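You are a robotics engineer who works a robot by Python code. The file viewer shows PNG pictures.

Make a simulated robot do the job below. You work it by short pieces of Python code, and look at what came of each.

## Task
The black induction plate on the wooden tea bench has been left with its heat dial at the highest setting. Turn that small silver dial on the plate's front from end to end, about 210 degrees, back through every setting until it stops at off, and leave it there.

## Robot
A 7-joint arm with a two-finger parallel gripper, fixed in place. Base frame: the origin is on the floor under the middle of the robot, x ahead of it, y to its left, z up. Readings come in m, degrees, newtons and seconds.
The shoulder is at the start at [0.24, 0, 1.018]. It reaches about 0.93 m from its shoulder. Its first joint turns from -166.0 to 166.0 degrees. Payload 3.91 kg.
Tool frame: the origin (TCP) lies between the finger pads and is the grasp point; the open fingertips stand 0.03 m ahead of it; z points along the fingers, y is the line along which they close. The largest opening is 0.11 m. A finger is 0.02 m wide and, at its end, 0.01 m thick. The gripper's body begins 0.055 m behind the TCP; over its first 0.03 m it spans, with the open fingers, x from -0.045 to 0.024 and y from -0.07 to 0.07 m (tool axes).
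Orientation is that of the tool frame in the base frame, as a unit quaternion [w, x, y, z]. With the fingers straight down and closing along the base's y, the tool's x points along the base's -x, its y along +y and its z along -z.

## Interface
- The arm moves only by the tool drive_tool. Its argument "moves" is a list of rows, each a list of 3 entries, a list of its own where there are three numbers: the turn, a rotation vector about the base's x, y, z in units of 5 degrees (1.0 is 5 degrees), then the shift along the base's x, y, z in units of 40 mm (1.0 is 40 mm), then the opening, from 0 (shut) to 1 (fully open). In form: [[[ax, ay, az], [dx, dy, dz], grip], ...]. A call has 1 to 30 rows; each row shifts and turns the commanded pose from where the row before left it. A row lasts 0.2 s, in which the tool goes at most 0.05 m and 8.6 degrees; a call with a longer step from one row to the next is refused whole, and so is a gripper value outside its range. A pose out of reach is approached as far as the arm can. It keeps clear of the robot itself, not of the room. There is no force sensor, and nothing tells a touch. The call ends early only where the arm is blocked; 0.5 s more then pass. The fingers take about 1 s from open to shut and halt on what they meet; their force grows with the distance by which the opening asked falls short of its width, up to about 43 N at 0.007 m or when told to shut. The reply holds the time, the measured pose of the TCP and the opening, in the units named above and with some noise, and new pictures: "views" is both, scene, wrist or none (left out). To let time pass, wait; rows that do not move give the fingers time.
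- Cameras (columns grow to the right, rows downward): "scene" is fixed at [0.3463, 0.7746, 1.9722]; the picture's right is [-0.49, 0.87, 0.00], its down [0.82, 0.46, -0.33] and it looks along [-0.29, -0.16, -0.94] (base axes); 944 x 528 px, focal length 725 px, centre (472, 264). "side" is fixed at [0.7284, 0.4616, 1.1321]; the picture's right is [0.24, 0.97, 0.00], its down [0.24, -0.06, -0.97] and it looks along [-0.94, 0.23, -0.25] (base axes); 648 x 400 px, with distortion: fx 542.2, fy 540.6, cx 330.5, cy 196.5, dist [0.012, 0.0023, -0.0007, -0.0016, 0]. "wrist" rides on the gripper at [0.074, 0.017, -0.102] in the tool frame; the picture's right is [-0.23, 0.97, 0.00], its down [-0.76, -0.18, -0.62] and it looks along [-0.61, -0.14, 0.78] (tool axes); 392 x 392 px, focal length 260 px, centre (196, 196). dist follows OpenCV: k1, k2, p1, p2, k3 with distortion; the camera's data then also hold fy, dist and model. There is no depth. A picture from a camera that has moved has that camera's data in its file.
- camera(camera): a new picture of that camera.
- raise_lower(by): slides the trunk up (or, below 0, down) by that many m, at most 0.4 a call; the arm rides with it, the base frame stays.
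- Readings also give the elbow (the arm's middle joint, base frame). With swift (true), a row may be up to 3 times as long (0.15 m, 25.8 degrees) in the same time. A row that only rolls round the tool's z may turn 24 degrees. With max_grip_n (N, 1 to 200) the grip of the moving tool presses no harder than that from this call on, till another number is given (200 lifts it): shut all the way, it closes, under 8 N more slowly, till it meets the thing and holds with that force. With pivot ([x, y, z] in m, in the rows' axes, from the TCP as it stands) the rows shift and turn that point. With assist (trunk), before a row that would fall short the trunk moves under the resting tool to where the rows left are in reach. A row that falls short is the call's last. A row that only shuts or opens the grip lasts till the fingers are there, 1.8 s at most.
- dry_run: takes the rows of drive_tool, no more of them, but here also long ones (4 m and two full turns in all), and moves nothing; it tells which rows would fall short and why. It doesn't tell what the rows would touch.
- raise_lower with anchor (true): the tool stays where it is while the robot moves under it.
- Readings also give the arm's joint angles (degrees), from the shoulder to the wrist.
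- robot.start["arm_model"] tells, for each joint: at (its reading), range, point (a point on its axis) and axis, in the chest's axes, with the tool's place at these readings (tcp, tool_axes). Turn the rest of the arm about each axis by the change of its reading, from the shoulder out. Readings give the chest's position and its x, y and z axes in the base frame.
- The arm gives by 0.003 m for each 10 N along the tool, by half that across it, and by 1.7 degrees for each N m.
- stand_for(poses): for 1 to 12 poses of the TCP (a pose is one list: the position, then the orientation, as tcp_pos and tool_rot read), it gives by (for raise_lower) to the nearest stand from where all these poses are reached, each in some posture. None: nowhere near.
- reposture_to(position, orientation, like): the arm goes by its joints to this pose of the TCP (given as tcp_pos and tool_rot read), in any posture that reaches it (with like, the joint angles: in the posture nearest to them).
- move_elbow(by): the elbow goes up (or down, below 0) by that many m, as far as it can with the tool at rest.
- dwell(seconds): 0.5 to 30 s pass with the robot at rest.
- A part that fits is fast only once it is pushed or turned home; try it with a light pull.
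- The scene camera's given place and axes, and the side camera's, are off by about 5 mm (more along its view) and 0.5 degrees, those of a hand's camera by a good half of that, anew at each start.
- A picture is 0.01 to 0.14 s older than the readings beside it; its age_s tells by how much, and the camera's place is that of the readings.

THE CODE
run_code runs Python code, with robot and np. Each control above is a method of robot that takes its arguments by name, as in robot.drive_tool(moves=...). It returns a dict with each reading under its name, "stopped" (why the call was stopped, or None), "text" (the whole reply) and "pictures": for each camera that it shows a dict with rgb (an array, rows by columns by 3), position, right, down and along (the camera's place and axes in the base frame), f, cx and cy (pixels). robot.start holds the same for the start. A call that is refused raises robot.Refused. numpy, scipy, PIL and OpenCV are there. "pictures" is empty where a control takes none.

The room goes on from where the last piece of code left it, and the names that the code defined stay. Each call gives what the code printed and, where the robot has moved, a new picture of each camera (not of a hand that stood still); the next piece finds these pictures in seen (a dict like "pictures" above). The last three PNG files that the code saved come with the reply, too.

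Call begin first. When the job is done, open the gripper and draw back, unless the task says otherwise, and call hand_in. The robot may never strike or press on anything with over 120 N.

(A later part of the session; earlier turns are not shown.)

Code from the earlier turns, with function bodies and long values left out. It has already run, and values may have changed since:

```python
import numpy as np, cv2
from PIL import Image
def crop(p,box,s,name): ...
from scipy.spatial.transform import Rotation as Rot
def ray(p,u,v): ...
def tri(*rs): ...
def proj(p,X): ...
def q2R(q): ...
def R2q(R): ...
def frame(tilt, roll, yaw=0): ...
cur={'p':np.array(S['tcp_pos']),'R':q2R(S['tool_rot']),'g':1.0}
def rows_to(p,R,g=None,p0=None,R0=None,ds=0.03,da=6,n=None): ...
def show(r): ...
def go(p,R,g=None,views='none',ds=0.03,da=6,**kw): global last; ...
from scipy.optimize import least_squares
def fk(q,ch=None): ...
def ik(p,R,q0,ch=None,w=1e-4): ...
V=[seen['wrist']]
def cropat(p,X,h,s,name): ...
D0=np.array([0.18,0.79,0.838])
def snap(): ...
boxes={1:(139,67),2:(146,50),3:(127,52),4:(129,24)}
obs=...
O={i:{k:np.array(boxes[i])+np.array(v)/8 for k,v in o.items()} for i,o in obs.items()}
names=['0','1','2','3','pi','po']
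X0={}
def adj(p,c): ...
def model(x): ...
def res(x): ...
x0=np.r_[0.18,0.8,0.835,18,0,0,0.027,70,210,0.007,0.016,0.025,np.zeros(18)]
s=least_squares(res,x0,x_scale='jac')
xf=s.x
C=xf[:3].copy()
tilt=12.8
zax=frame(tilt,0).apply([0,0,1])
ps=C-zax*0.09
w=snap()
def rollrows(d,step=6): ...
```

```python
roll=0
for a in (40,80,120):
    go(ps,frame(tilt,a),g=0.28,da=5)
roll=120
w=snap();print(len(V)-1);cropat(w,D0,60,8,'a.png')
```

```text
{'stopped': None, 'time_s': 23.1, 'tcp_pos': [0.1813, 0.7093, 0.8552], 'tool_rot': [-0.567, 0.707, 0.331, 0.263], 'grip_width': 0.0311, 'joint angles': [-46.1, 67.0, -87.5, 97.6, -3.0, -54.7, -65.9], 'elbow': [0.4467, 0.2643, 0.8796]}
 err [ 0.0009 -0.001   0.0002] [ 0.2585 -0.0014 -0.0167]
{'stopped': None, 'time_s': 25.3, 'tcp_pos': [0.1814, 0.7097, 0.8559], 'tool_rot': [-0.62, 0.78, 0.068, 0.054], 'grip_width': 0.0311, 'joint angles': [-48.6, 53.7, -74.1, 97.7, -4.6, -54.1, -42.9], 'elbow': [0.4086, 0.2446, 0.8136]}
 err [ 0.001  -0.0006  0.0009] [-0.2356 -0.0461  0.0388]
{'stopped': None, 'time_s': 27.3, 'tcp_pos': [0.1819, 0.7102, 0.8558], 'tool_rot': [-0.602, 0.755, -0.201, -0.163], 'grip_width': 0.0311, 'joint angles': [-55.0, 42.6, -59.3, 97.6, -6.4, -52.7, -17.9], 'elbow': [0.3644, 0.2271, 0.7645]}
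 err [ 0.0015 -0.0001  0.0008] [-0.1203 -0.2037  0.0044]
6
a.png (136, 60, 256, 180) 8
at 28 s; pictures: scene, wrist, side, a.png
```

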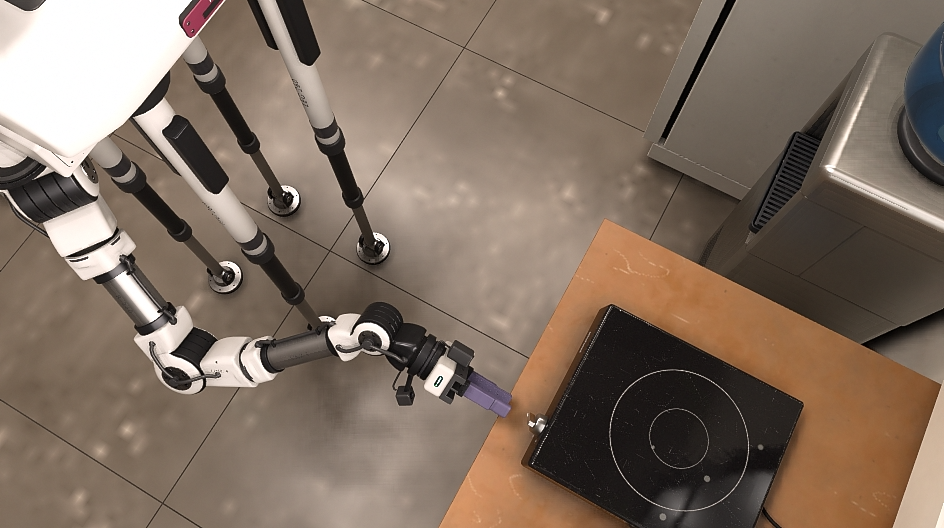

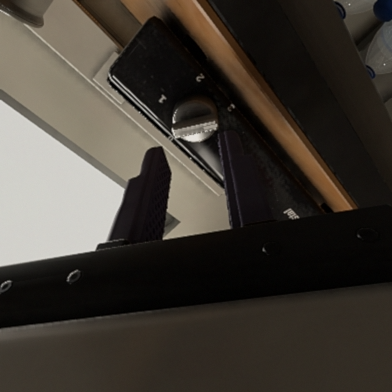

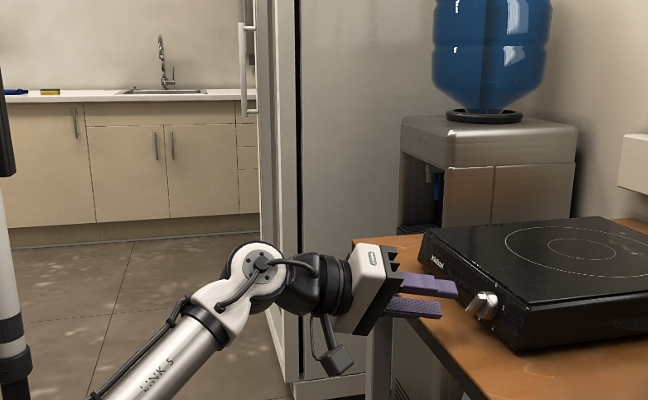

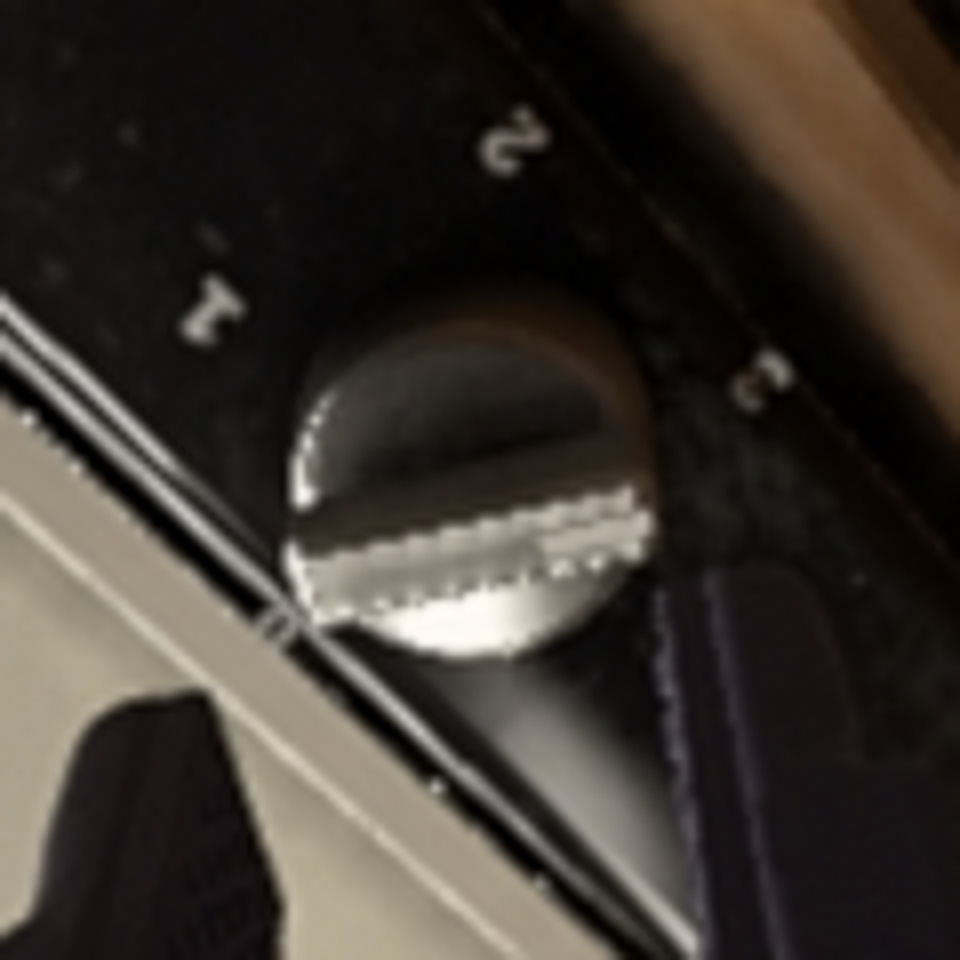

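```python
show(robot.move_elbow(by=0.1))
for a in (165,210):
    go(ps,frame(tilt,a),da=5)
    w=snap();print(len(V)-1);cropat(w,D0,60,8,'a%d.png'%a)
roll=210
print(robot.dry_run(moves=rollrows(-215,7.5))['text'])
```

```text
{'stopped': None, 'time_s': 29.0, 'tcp_pos': [0.1811, 0.7101, 0.8538], 'tool_rot': [-0.602, 0.755, -0.202, -0.162], 'grip_width': 0.0311, 'joint angles': [-46.2, 65.2, -85.7, 97.6, -3.1, -54.8, 11.6], 'elbow': [0.4378, 0.2643, 0.874]}
{'stopped': None, 'time_s': 31.4, 'tcp_pos': [0.1801, 0.7092, 0.8548], 'tool_rot': [-0.495, 0.62, -0.477, -0.379], 'grip_width': 0.0311, 'joint angles': [-50.3, 49.6, -69.5, 97.7, -5.7, -53.8, 37.2], 'elbow': [0.3978, 0.2378, 0.796]}
 err [-0.0003 -0.0011 -0.0002] [0.1015 0.1234 0.0424]
7
a165.png (138, 62, 258, 182) 8
{'stopped': None, 'time_s': 34.4, 'tcp_pos': [0.18, 0.7097, 0.8553], 'tool_rot': [0.313, -0.391, 0.677, 0.539], 'grip_width': 0.0311, 'joint angles': [-58.2, 39.6, -53.8, 97.7, -7.1, -52.6, 67.8], 'elbow': [0.3457, 0.2221, 0.7539]}
 err [-0.0004 -0.0006  0.0003] [ 0.1508 -0.0028 -0.1224]
8
a210.png (139, 58, 259, 178) 8
every row is in reach
at 35 s; pictures: scene, wrist, side, a165.png, a210.png
```

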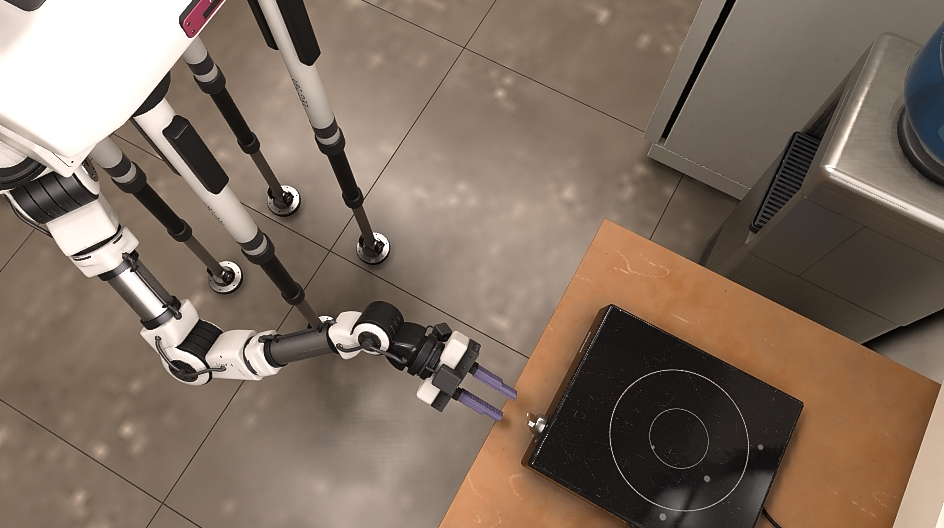

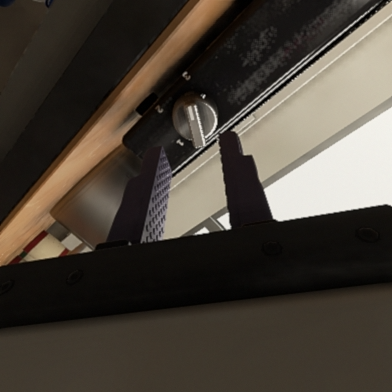

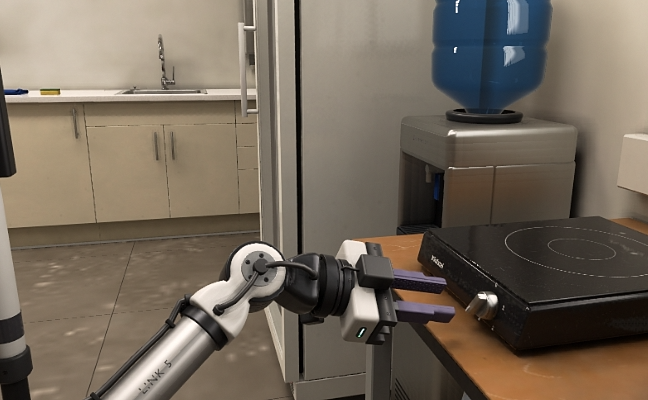

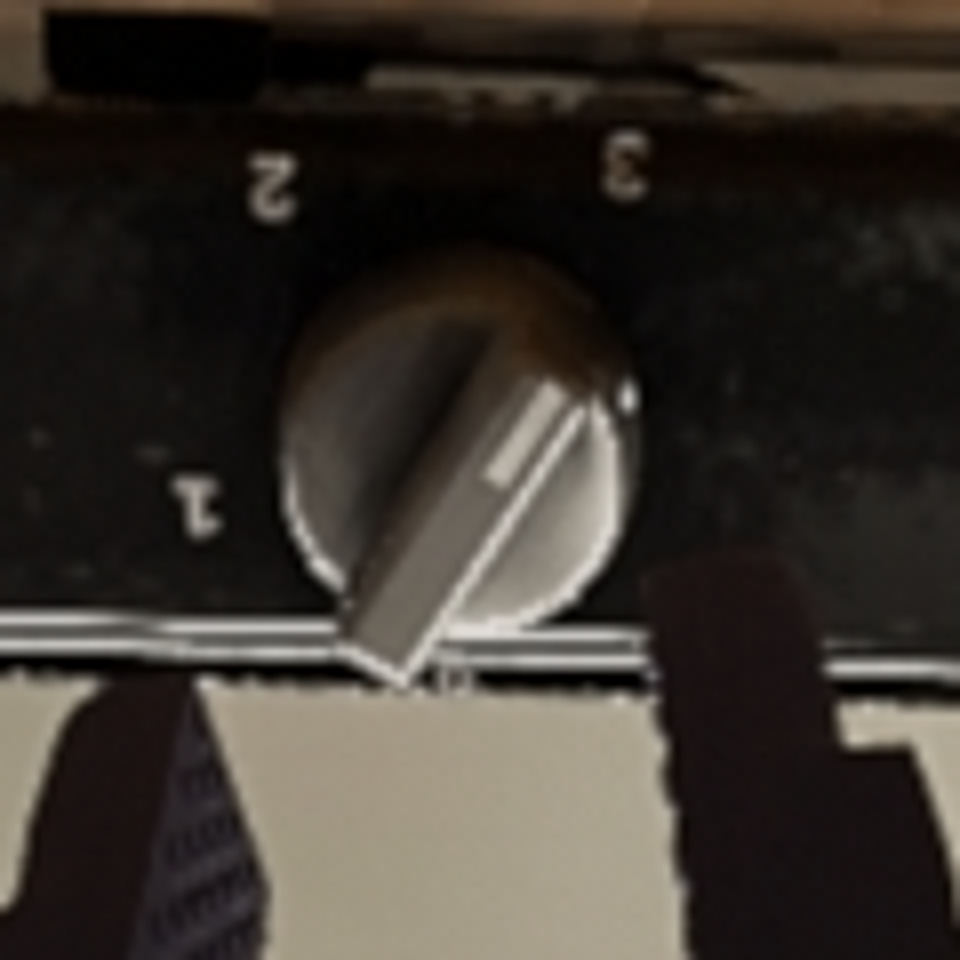

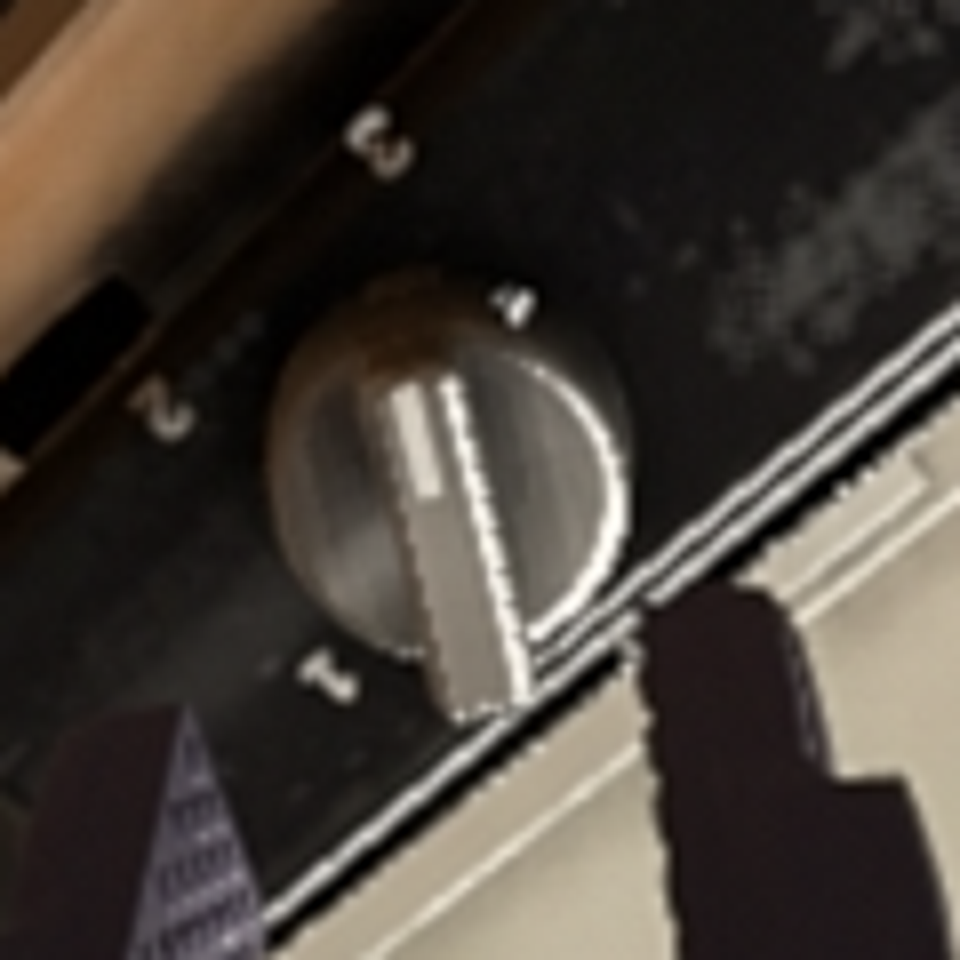

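```python
boxes.update({5:(134,58),6:(136,60),7:(138,62),8:(139,58)})
obs.update({5:{'0':(399,156),'1':(726,295),'2':(694,618),'pi':(454,624),'po':(428,729)},
6:{'0':(275,629),'1':(212,312),'2':(514,143),'3':(762,380),'pi':(540,548),'po':(652,526)},
7:{'0':(455,680),'1':(197,507),'2':(272,187),'3':(626,164),'pi':(495,482),'po':(556,386)},
8:{'1':(330,679),'2':(162,411),'3':(379,144),'pi':(429,496),'po':(405,385)}})
O={i:{k:np.array(boxes[i])+np.array(v)/8 for k,v in o.items()} for i,o in obs.items()}
x0=np.r_[xf[:18],np.zeros(24)]
s=least_squares(res,x0,x_scale='jac');xf=s.x;print(xf,s.cost)
print(np.sqrt(np.diag(np.linalg.inv(s.jac.T@s.jac)))[:18])
def overlay(i,name,hs=(0.002,0.014),rad=0.017,p=None,ang=None):
    if p is None:
        p=adj(V[i],xf[12:18]);p['position']=p['position']+xf[18+3*(i-1):21+3*(i-1)]
    u,v=proj(p,D0);b=(int(u-40),int(v-40));s=8
    im=np.array(Image.fromarray(np.asarray(p['rgb']).astype(np.uint8)).crop((b[0],b[1],b[0]+80,b[1]+80)).resize((640,640),Image.BICUBIC))
    im=(255*(im/255.)**0.7).astype(np.uint8)
    R=frame(*xf[3:6])
    for h,c in zip(hs,[(255,0,0),(0,255,0),(0,128,255)]):
        for a in np.radians(np.arange(0,360,8)):
            q=(proj(p,xf[:3]+R.apply([rad*np.cos(a),rad*np.sin(a),-h]))-b)*s
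            cv2.circle(im,(int(q[0]),int(q[1])),1,c,-1)
    return im
Image.fromarray(np.vstack([np.hstack([overlay(5,''),overlay(6,'')]),np.hstack([overlay(7,''),overlay(3,'')])])).save('a.png')
```

```text
[  0.1805   0.7977   0.8351  12.9139   0.3044   0.3303   0.0273  69.7773
 209.2344   0.0056   0.0153   0.0256   0.0014   0.0004  -0.      -0.0005
  -0.0011  -0.0008  -0.0008  -0.0004  -0.0007   0.0002   0.0001   0.0003
   0.0001   0.0001   0.0002  -0.0001  -0.0001  -0.0001   0.0004  -0.
   0.0001   0.0007   0.0003  -0.0008   0.      -0.0003   0.0009  -0.0005
   0.0002   0.0001] 21.35673474598941
[0.0002 0.0014 0.0003 0.4451 0.4137 0.4361 0.0002 0.1912 0.846  0.0003
 0.0003 0.0004 0.0006 0.001  0.0018 0.0031 0.003  0.0035]
at 35 s; pictures: a.png
```

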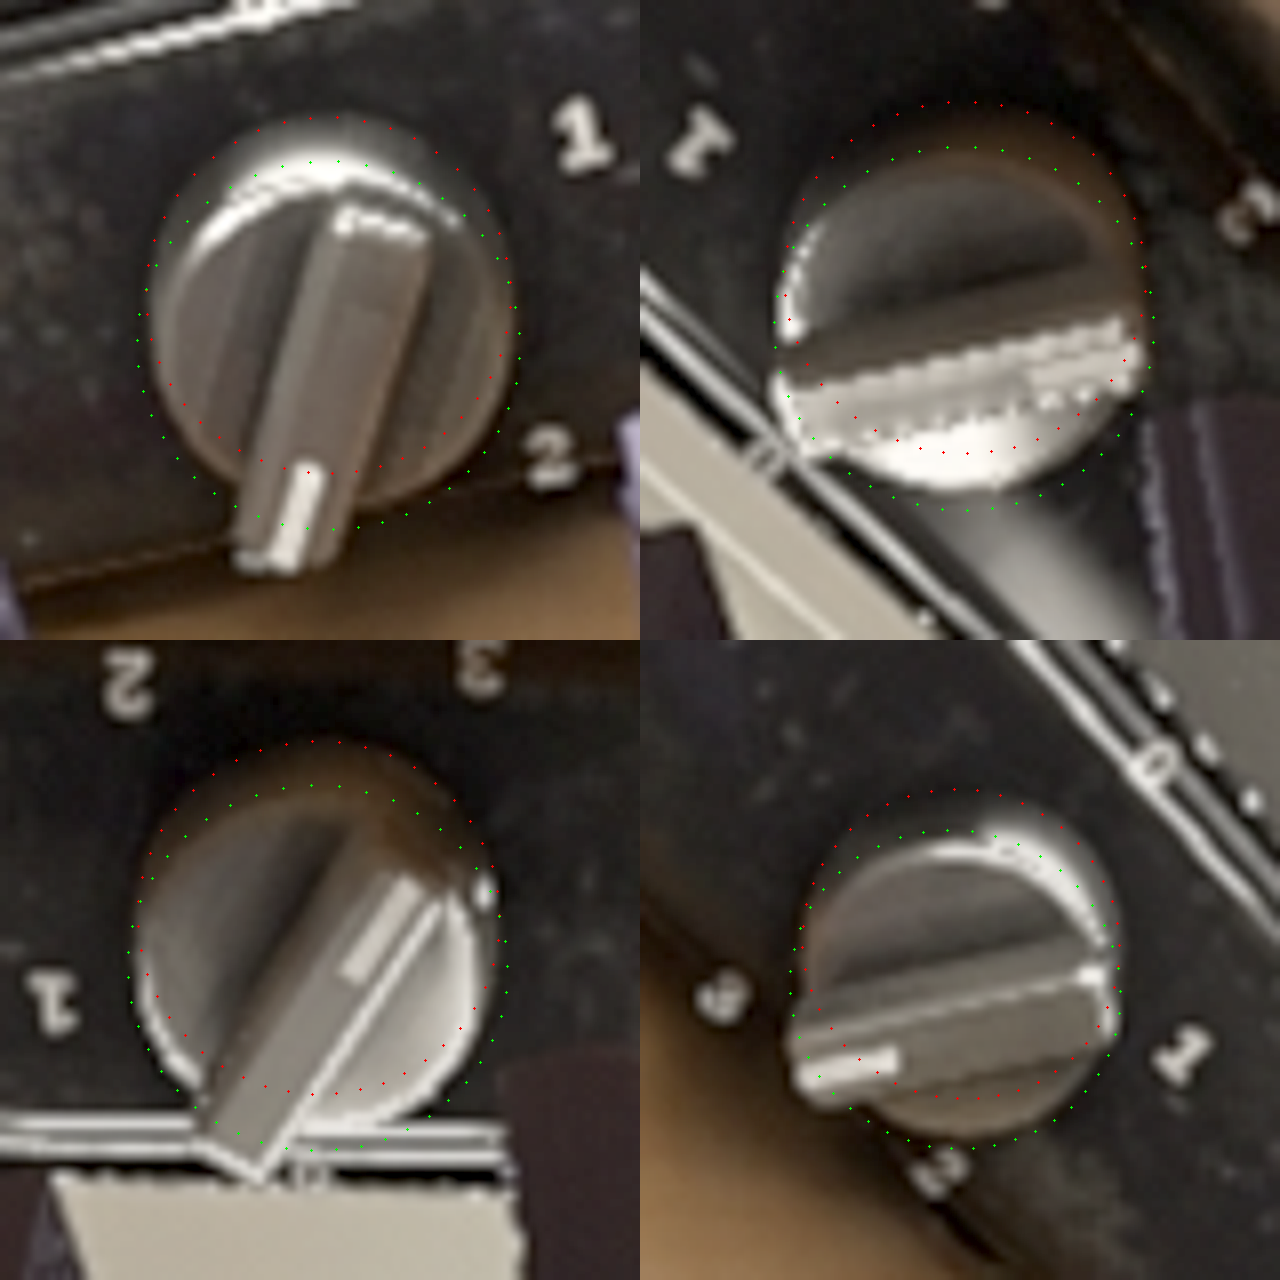

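```python
C=xf[:3].copy();tilt=12.9;yaw=0.2;zax=frame(tilt,0,yaw).apply([0,0,1])
def P_(h): return C-zax*(0.03+h)
go(P_(0.028),frame(tilt,210,yaw),g=0.22,ds=0.008)
w=snap()
def look(tag=''):
    a=robot.camera(camera='side')['pictures']['side'];b=robot.camera(camera='scene')['pictures']['scene'];c=robot.camera(camera='wrist')['pictures']['wrist']
    ims=[]
    for p,h in((a,45),(b,36),(c,72)):
        u,v=proj(p,D0+[0,-0.012,0]);box=(int(u-h),int(v-h),int(u+h),int(v+h))
        im=np.array(Image.fromarray(np.asarray(p['rgb']).astype(np.uint8)).crop(box).resize((576,576),Image.BICUBIC))
        ims.append((255*(im/255.)**0.75).astype(np.uint8))
    Image.fromarray(np.hstack(ims)).save('look%s.png'%tag);return a,b,c
a,b,c=look()
r=robot.dwell(seconds=0.5);show(r)
Rm=q2R(r['tool_rot']);pm=np.array(r['tcp_pos'])
for sy in(-1,1):
  for sx in(-1,1):
    X=pm+Rm.apply([sx*0.007,sy*r['grip_width']/2,0.03]);print(sy,sx,proj(adj(c,xf[12:18]),X),proj(a,X),proj(b,X))
cropat(c,D0,60,8,'a.png')
```

```text
{'stopped': None, 'time_s': 36.0, 'tcp_pos': [0.1796, 0.7405, 0.8478], 'tool_rot': [0.313, -0.39, 0.678, 0.539], 'grip_width': 0.0239, 'joint angles': [-61.4, 42.8, -52.1, 90.1, -7.1, -48.8, 69.5], 'elbow': [0.3387, 0.2419, 0.7683]}
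 err [-0.0011 -0.0006 -0.0003] [ 0.3672 -0.213   0.0448]
{'stopped': None, 'time_s': 37.0, 'tcp_pos': [0.1797, 0.7402, 0.8479], 'tool_rot': [0.313, -0.39, 0.678, 0.539], 'grip_width': 0.0239, 'joint angles': [-61.4, 42.8, -52.2, 90.2, -7.1, -48.8, 69.5], 'elbow': [0.3387, 0.2419, 0.7683]}
-1 -1 [179.0138 168.0098] [475.3535 308.6469] [517.5188 424.2942]
-1 1 [172.4836 147.5066] [469.8559 315.3061] [517.6571 420.3645]
1 -1 [218.4644 160.2397] [469.7718 292.3306] [525.9218 412.2081]
1 1 [214.1201 138.7999] [464.4892 299.0342] [525.9587 408.4062]
a.png (139, 80, 259, 200) 8
at 37 s; pictures: scene, wrist, side, look.png, a.png
```

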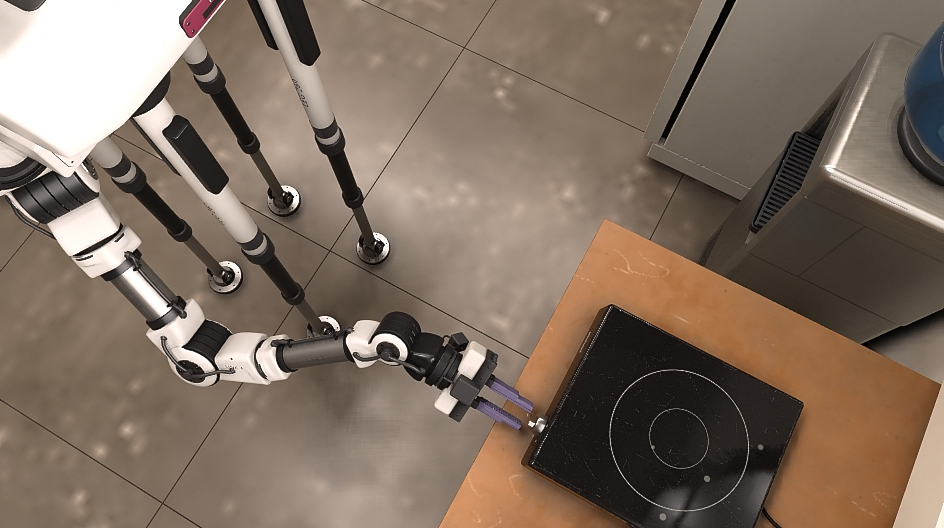

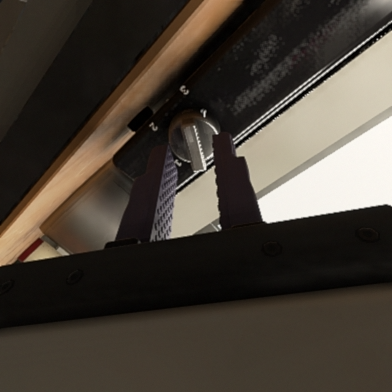

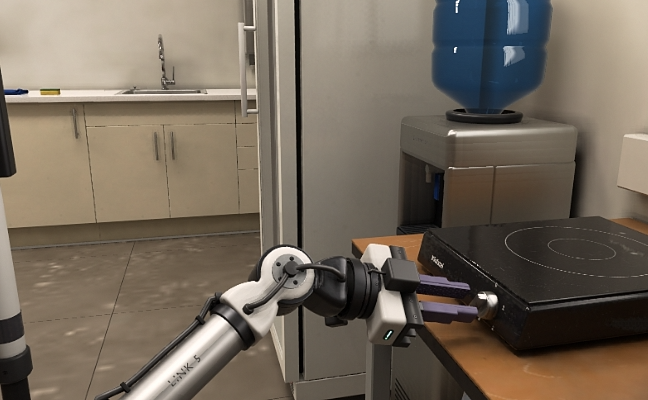

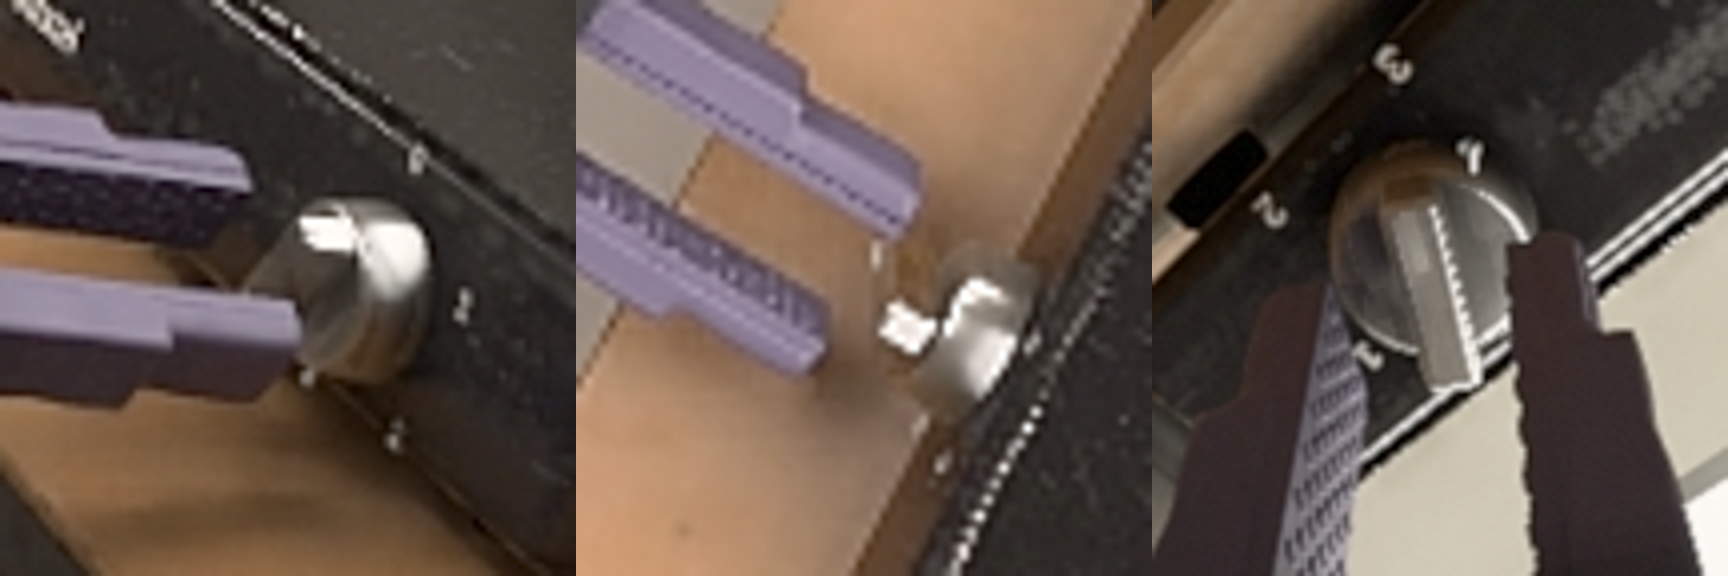

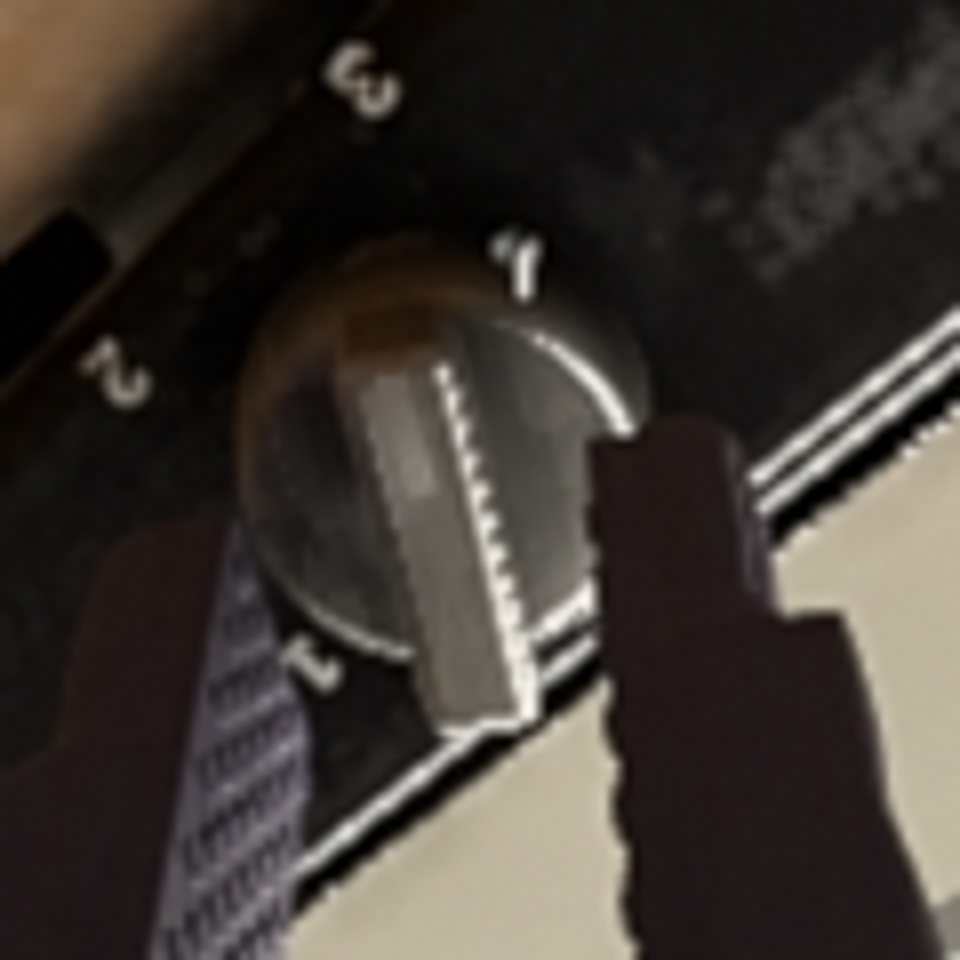

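```python
go(P_(0.0165),frame(tilt,209.7,yaw),ds=0.004)
robot.dwell(seconds=0.5)
look('0')
r=robot.drive_tool(moves=[[[0,0,0],[0,0,0],0.0]]*2,max_grip_n=20,views='none');cur['g']=0.0;show(r)
show(robot.dwell(seconds=0.8))
look('1')
```

```text
{'stopped': None, 'time_s': 38.1, 'tcp_pos': [0.1812, 0.7523, 0.8462], 'tool_rot': [0.311, -0.394, 0.676, 0.54], 'grip_width': 0.0239, 'joint angles': [-62.2, 44.0, -51.8, 87.3, -6.3, -46.9, 69.6], 'elbow': [0.3417, 0.2464, 0.7741]}
 err [ 0.0005 -0.      0.0007] [-0.0665  0.0734  0.1043]
{'stopped': None, 'time_s': 40.3, 'tcp_pos': [0.1807, 0.7524, 0.8465], 'tool_rot': [0.311, -0.394, 0.675, 0.541], 'grip_width': 0.0089, 'joint angles': [-62.3, 44.0, -51.7, 87.3, -6.3, -46.9, 69.6], 'elbow': [0.338, 0.25, 0.775]}
{'stopped': None, 'time_s': 41.1, 'tcp_pos': [0.1807, 0.7524, 0.8465], 'tool_rot': [0.311, -0.394, 0.676, 0.54], 'grip_width': 0.0089, 'joint angles': [-62.3, 44.0, -51.7, 87.3, -6.3, -46.9, 69.6], 'elbow': [0.338, 0.25, 0.775]}
at 41 s; pictures: scene, wrist, side, look0.png, look1.png
```

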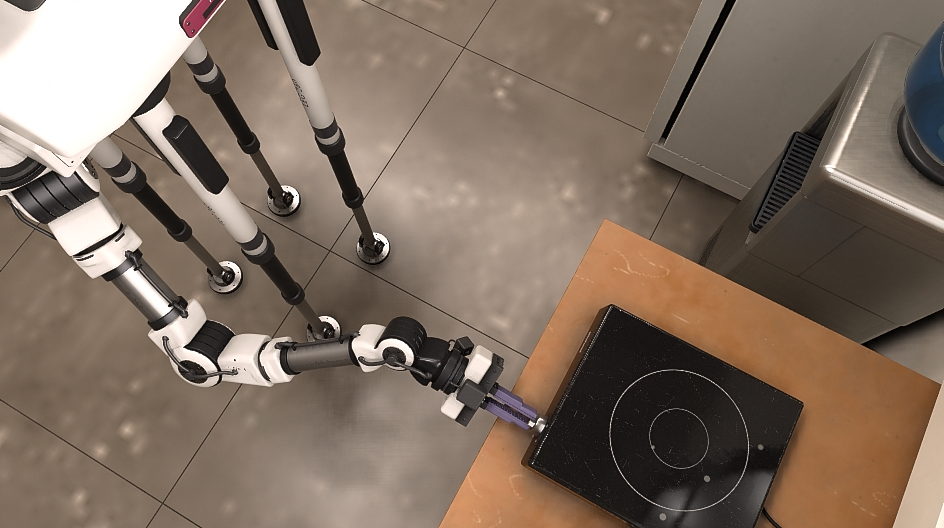

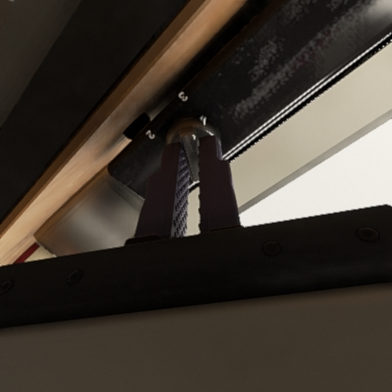

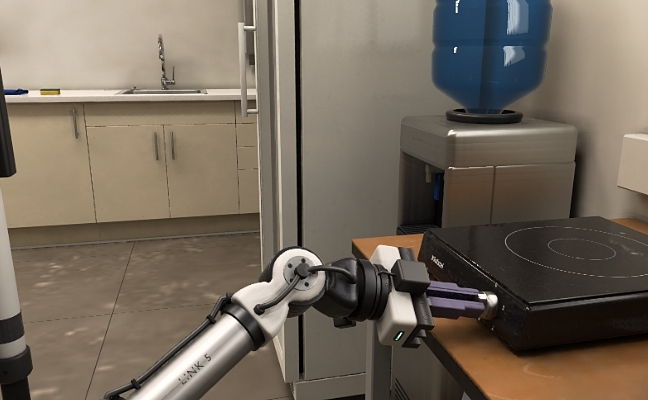

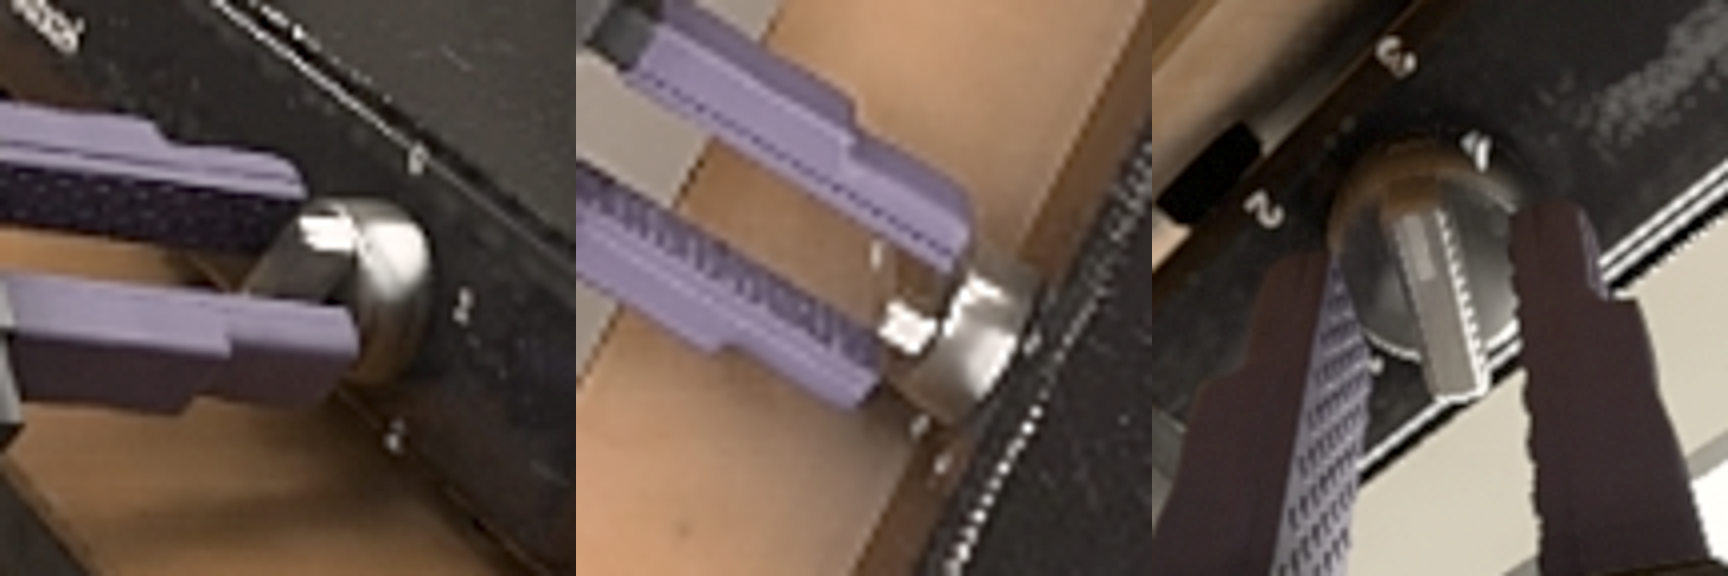

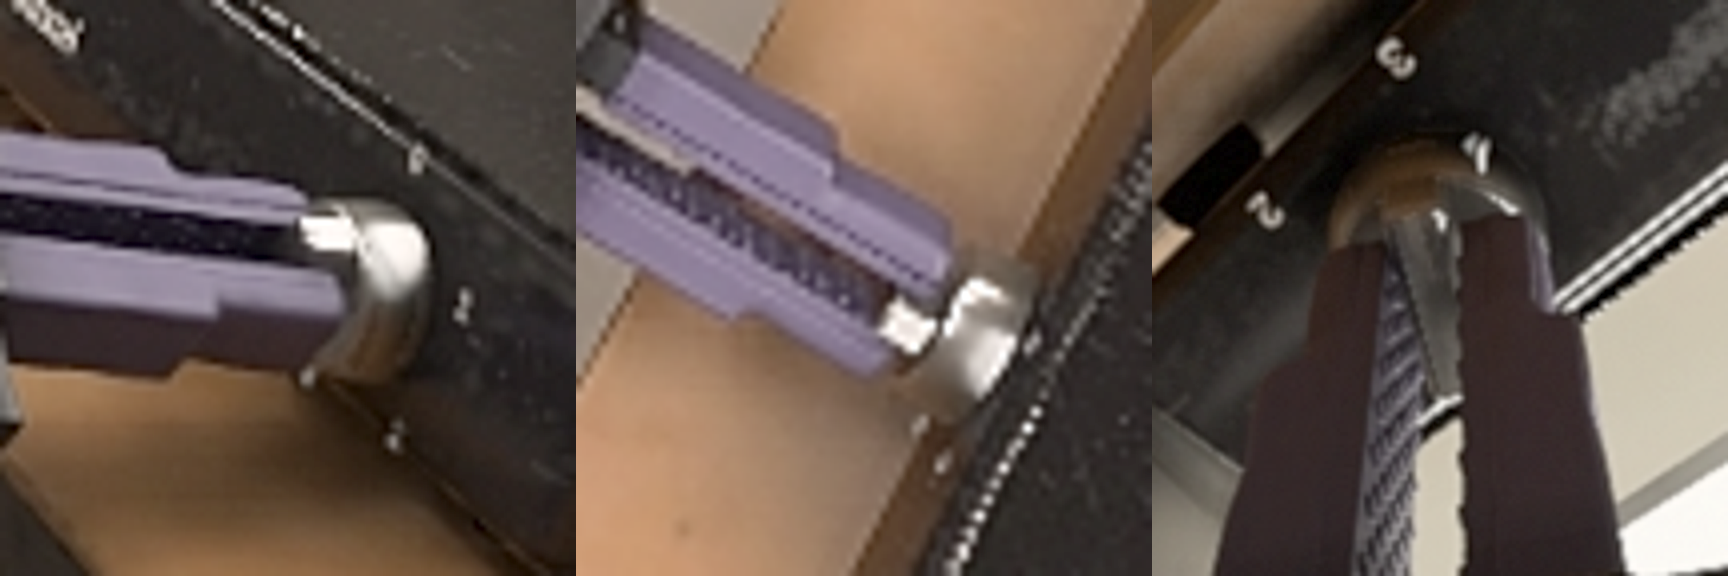

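```python
pG=P_(0.0165)
for a in (190,165,140):
    r=go(pG,frame(tilt,a,yaw),da=3)
    if r['stopped'] or abs(r['grip_width']-0.0089)>0.002: break
look('1')
```

```text
{'stopped': None, 'time_s': 42.8, 'tcp_pos': [0.1804, 0.7521, 0.8454], 'tool_rot': [0.398, -0.502, 0.6, 0.479], 'grip_width': 0.0089, 'joint angles': [-58.6, 47.9, -59.3, 87.3, -5.9, -47.6, 56.7], 'elbow': [0.3598, 0.257, 0.7915]}
 err [-0.0003 -0.0002 -0.0001] [0.0146 0.0537 0.3599]
{'stopped': None, 'time_s': 44.9, 'tcp_pos': [0.1802, 0.7521, 0.8453], 'tool_rot': [-0.494, 0.621, -0.474, -0.382], 'grip_width': 0.0089, 'joint angles': [-54.6, 54.2, -69.1, 87.3, -4.9, -48.0, 40.7], 'elbow': [0.3839, 0.2618, 0.8201]}
 err [-0.0005 -0.0002 -0.0002] [-0.106  -0.208   0.0325]
{'stopped': None, 'time_s': 47.0, 'tcp_pos': [0.18, 0.752, 0.8451], 'tool_rot': [-0.565, 0.708, -0.329, -0.266], 'grip_width': 0.0089, 'joint angles': [-52.1, 61.8, -78.7, 87.3, -3.6, -48.7, 26.4], 'elbow': [0.4083, 0.2761, 0.8509]}
 err [-0.0007 -0.0003 -0.0004] [ 0.0711 -0.2173  0.1154]
at 47 s; pictures: scene, wrist, side, look1.png
```

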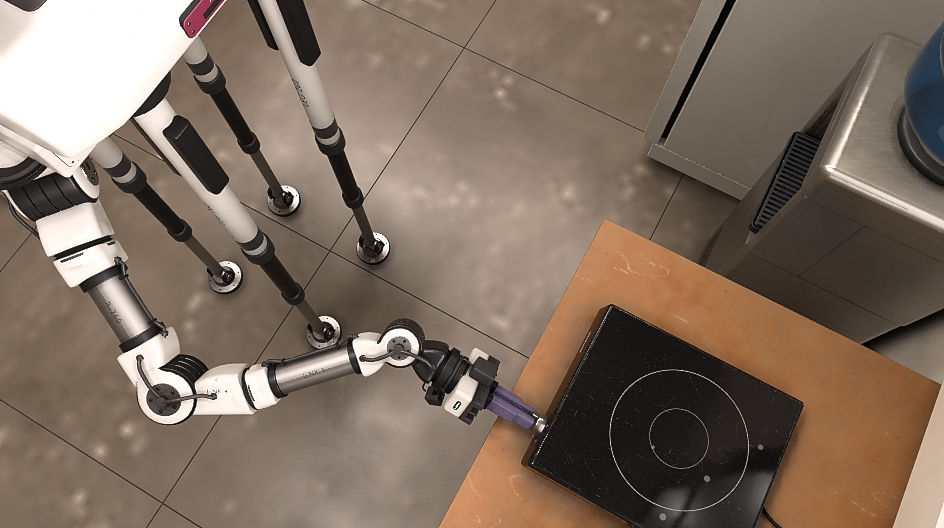

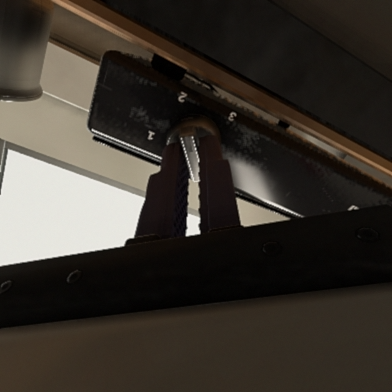

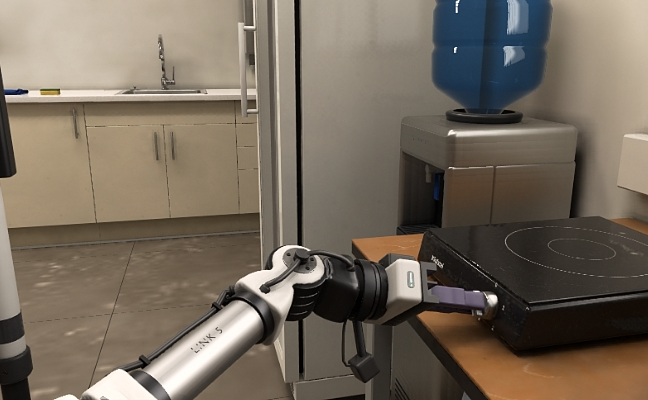

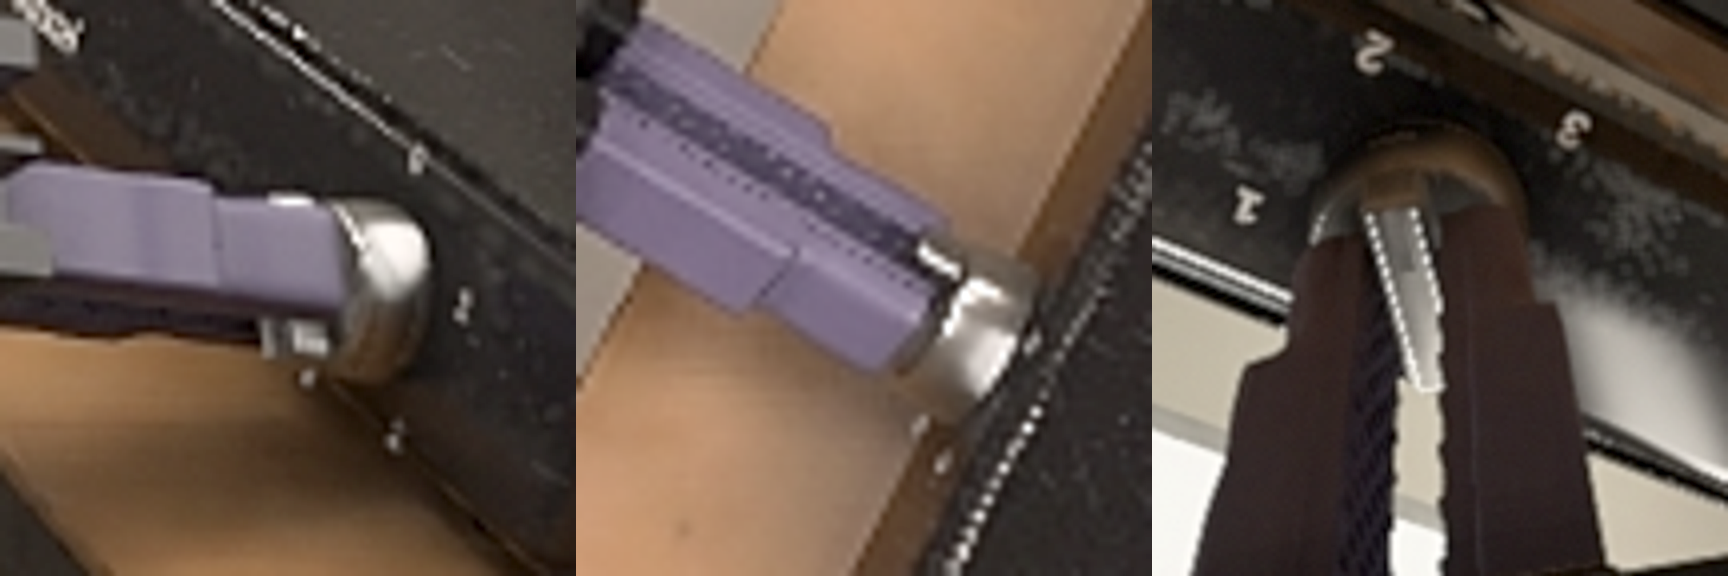

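```python
for a in (115,90,70,45,25,6):
    r=go(pG,frame(tilt,a,yaw),da=3)
    if a==70: look('0')
    if r['stopped'] or abs(r['grip_width']-0.0089)>0.002: break
look('1')
```

```text
{'stopped': None, 'time_s': 49.1, 'tcp_pos': [0.1799, 0.752, 0.845], 'tool_rot': [-0.609, 0.763, -0.169, -0.138], 'grip_width': 0.0089, 'joint angles': [-51.1, 69.2, -87.0, 87.3, -2.3, -49.1, 11.3], 'elbow': [0.4241, 0.2835, 0.8915]}
 err [-0.0008 -0.0003 -0.0005] [ 0.1052 -0.134   0.2393]
{'stopped': None, 'time_s': 51.2, 'tcp_pos': [0.1798, 0.7523, 0.8456], 'tool_rot': [-0.624, 0.782, 0.003, -0.002], 'grip_width': 0.0089, 'joint angles': [-51.4, 78.1, -96.6, 87.3, -0.7, -49.1, -1.8], 'elbow': [0.4309, 0.2966, 0.9409]}
 err [-0.0009 -0.      0.0001] [ 0.0764 -0.1983 -0.0815]
{'stopped': None, 'time_s': 53.1, 'tcp_pos': [0.1799, 0.7522, 0.8455], 'tool_rot': [-0.613, 0.77, 0.139, 0.106], 'grip_width': 0.0089, 'joint angles': [-52.6, 84.6, -103.6, 87.1, 0.4, -49.0, -12.9], 'elbow': [0.4272, 0.3081, 0.982]}
 err [-0.0008 -0.0001 -0.    ] [-0.0441 -0.2466 -0.0932]
{'stopped': None, 'time_s': 55.3, 'tcp_pos': [0.18, 0.7522, 0.8454], 'tool_rot': [-0.577, 0.722, 0.302, 0.235], 'grip_width': 0.0089, 'joint angles': [-55.1, 91.9, -112.3, 86.9, 1.4, -48.8, -26.7], 'elbow': [0.4195, 0.3157, 1.0251]}
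 err [-0.0007 -0.0001 -0.0001] [ 0.194  -0.2727  0.0655]
{'stopped': None, 'time_s': 57.1, 'tcp_pos': [0.1801, 0.7522, 0.8453], 'tool_rot': [-0.527, 0.659, 0.423, 0.331], 'grip_width': 0.0089, 'joint angles': [-57.7, 97.3, -118.8, 86.9, 2.6, -48.6, -38.8], 'elbow': [0.406, 0.3218, 1.0544]}
 err [-0.0006 -0.0001 -0.0002] [ 0.257  -0.2863  0.0905]
{'stopped': None, 'time_s': 58.8, 'tcp_pos': [0.1803, 0.7522, 0.8453], 'tool_rot': [-0.463, 0.58, 0.527, 0.415], 'grip_width': 0.0089, 'joint angles': [-61.0, 102.5, -125.9, 86.9, 3.7, -48.3, -49.9], 'elbow': [0.3862, 0.3261, 1.0821]}
 err [-0.0004 -0.0001 -0.0002] [ 0.1573 -0.26   -0.1721]
at 59 s; pictures: scene, wrist, side, look0.png, look1.png
```

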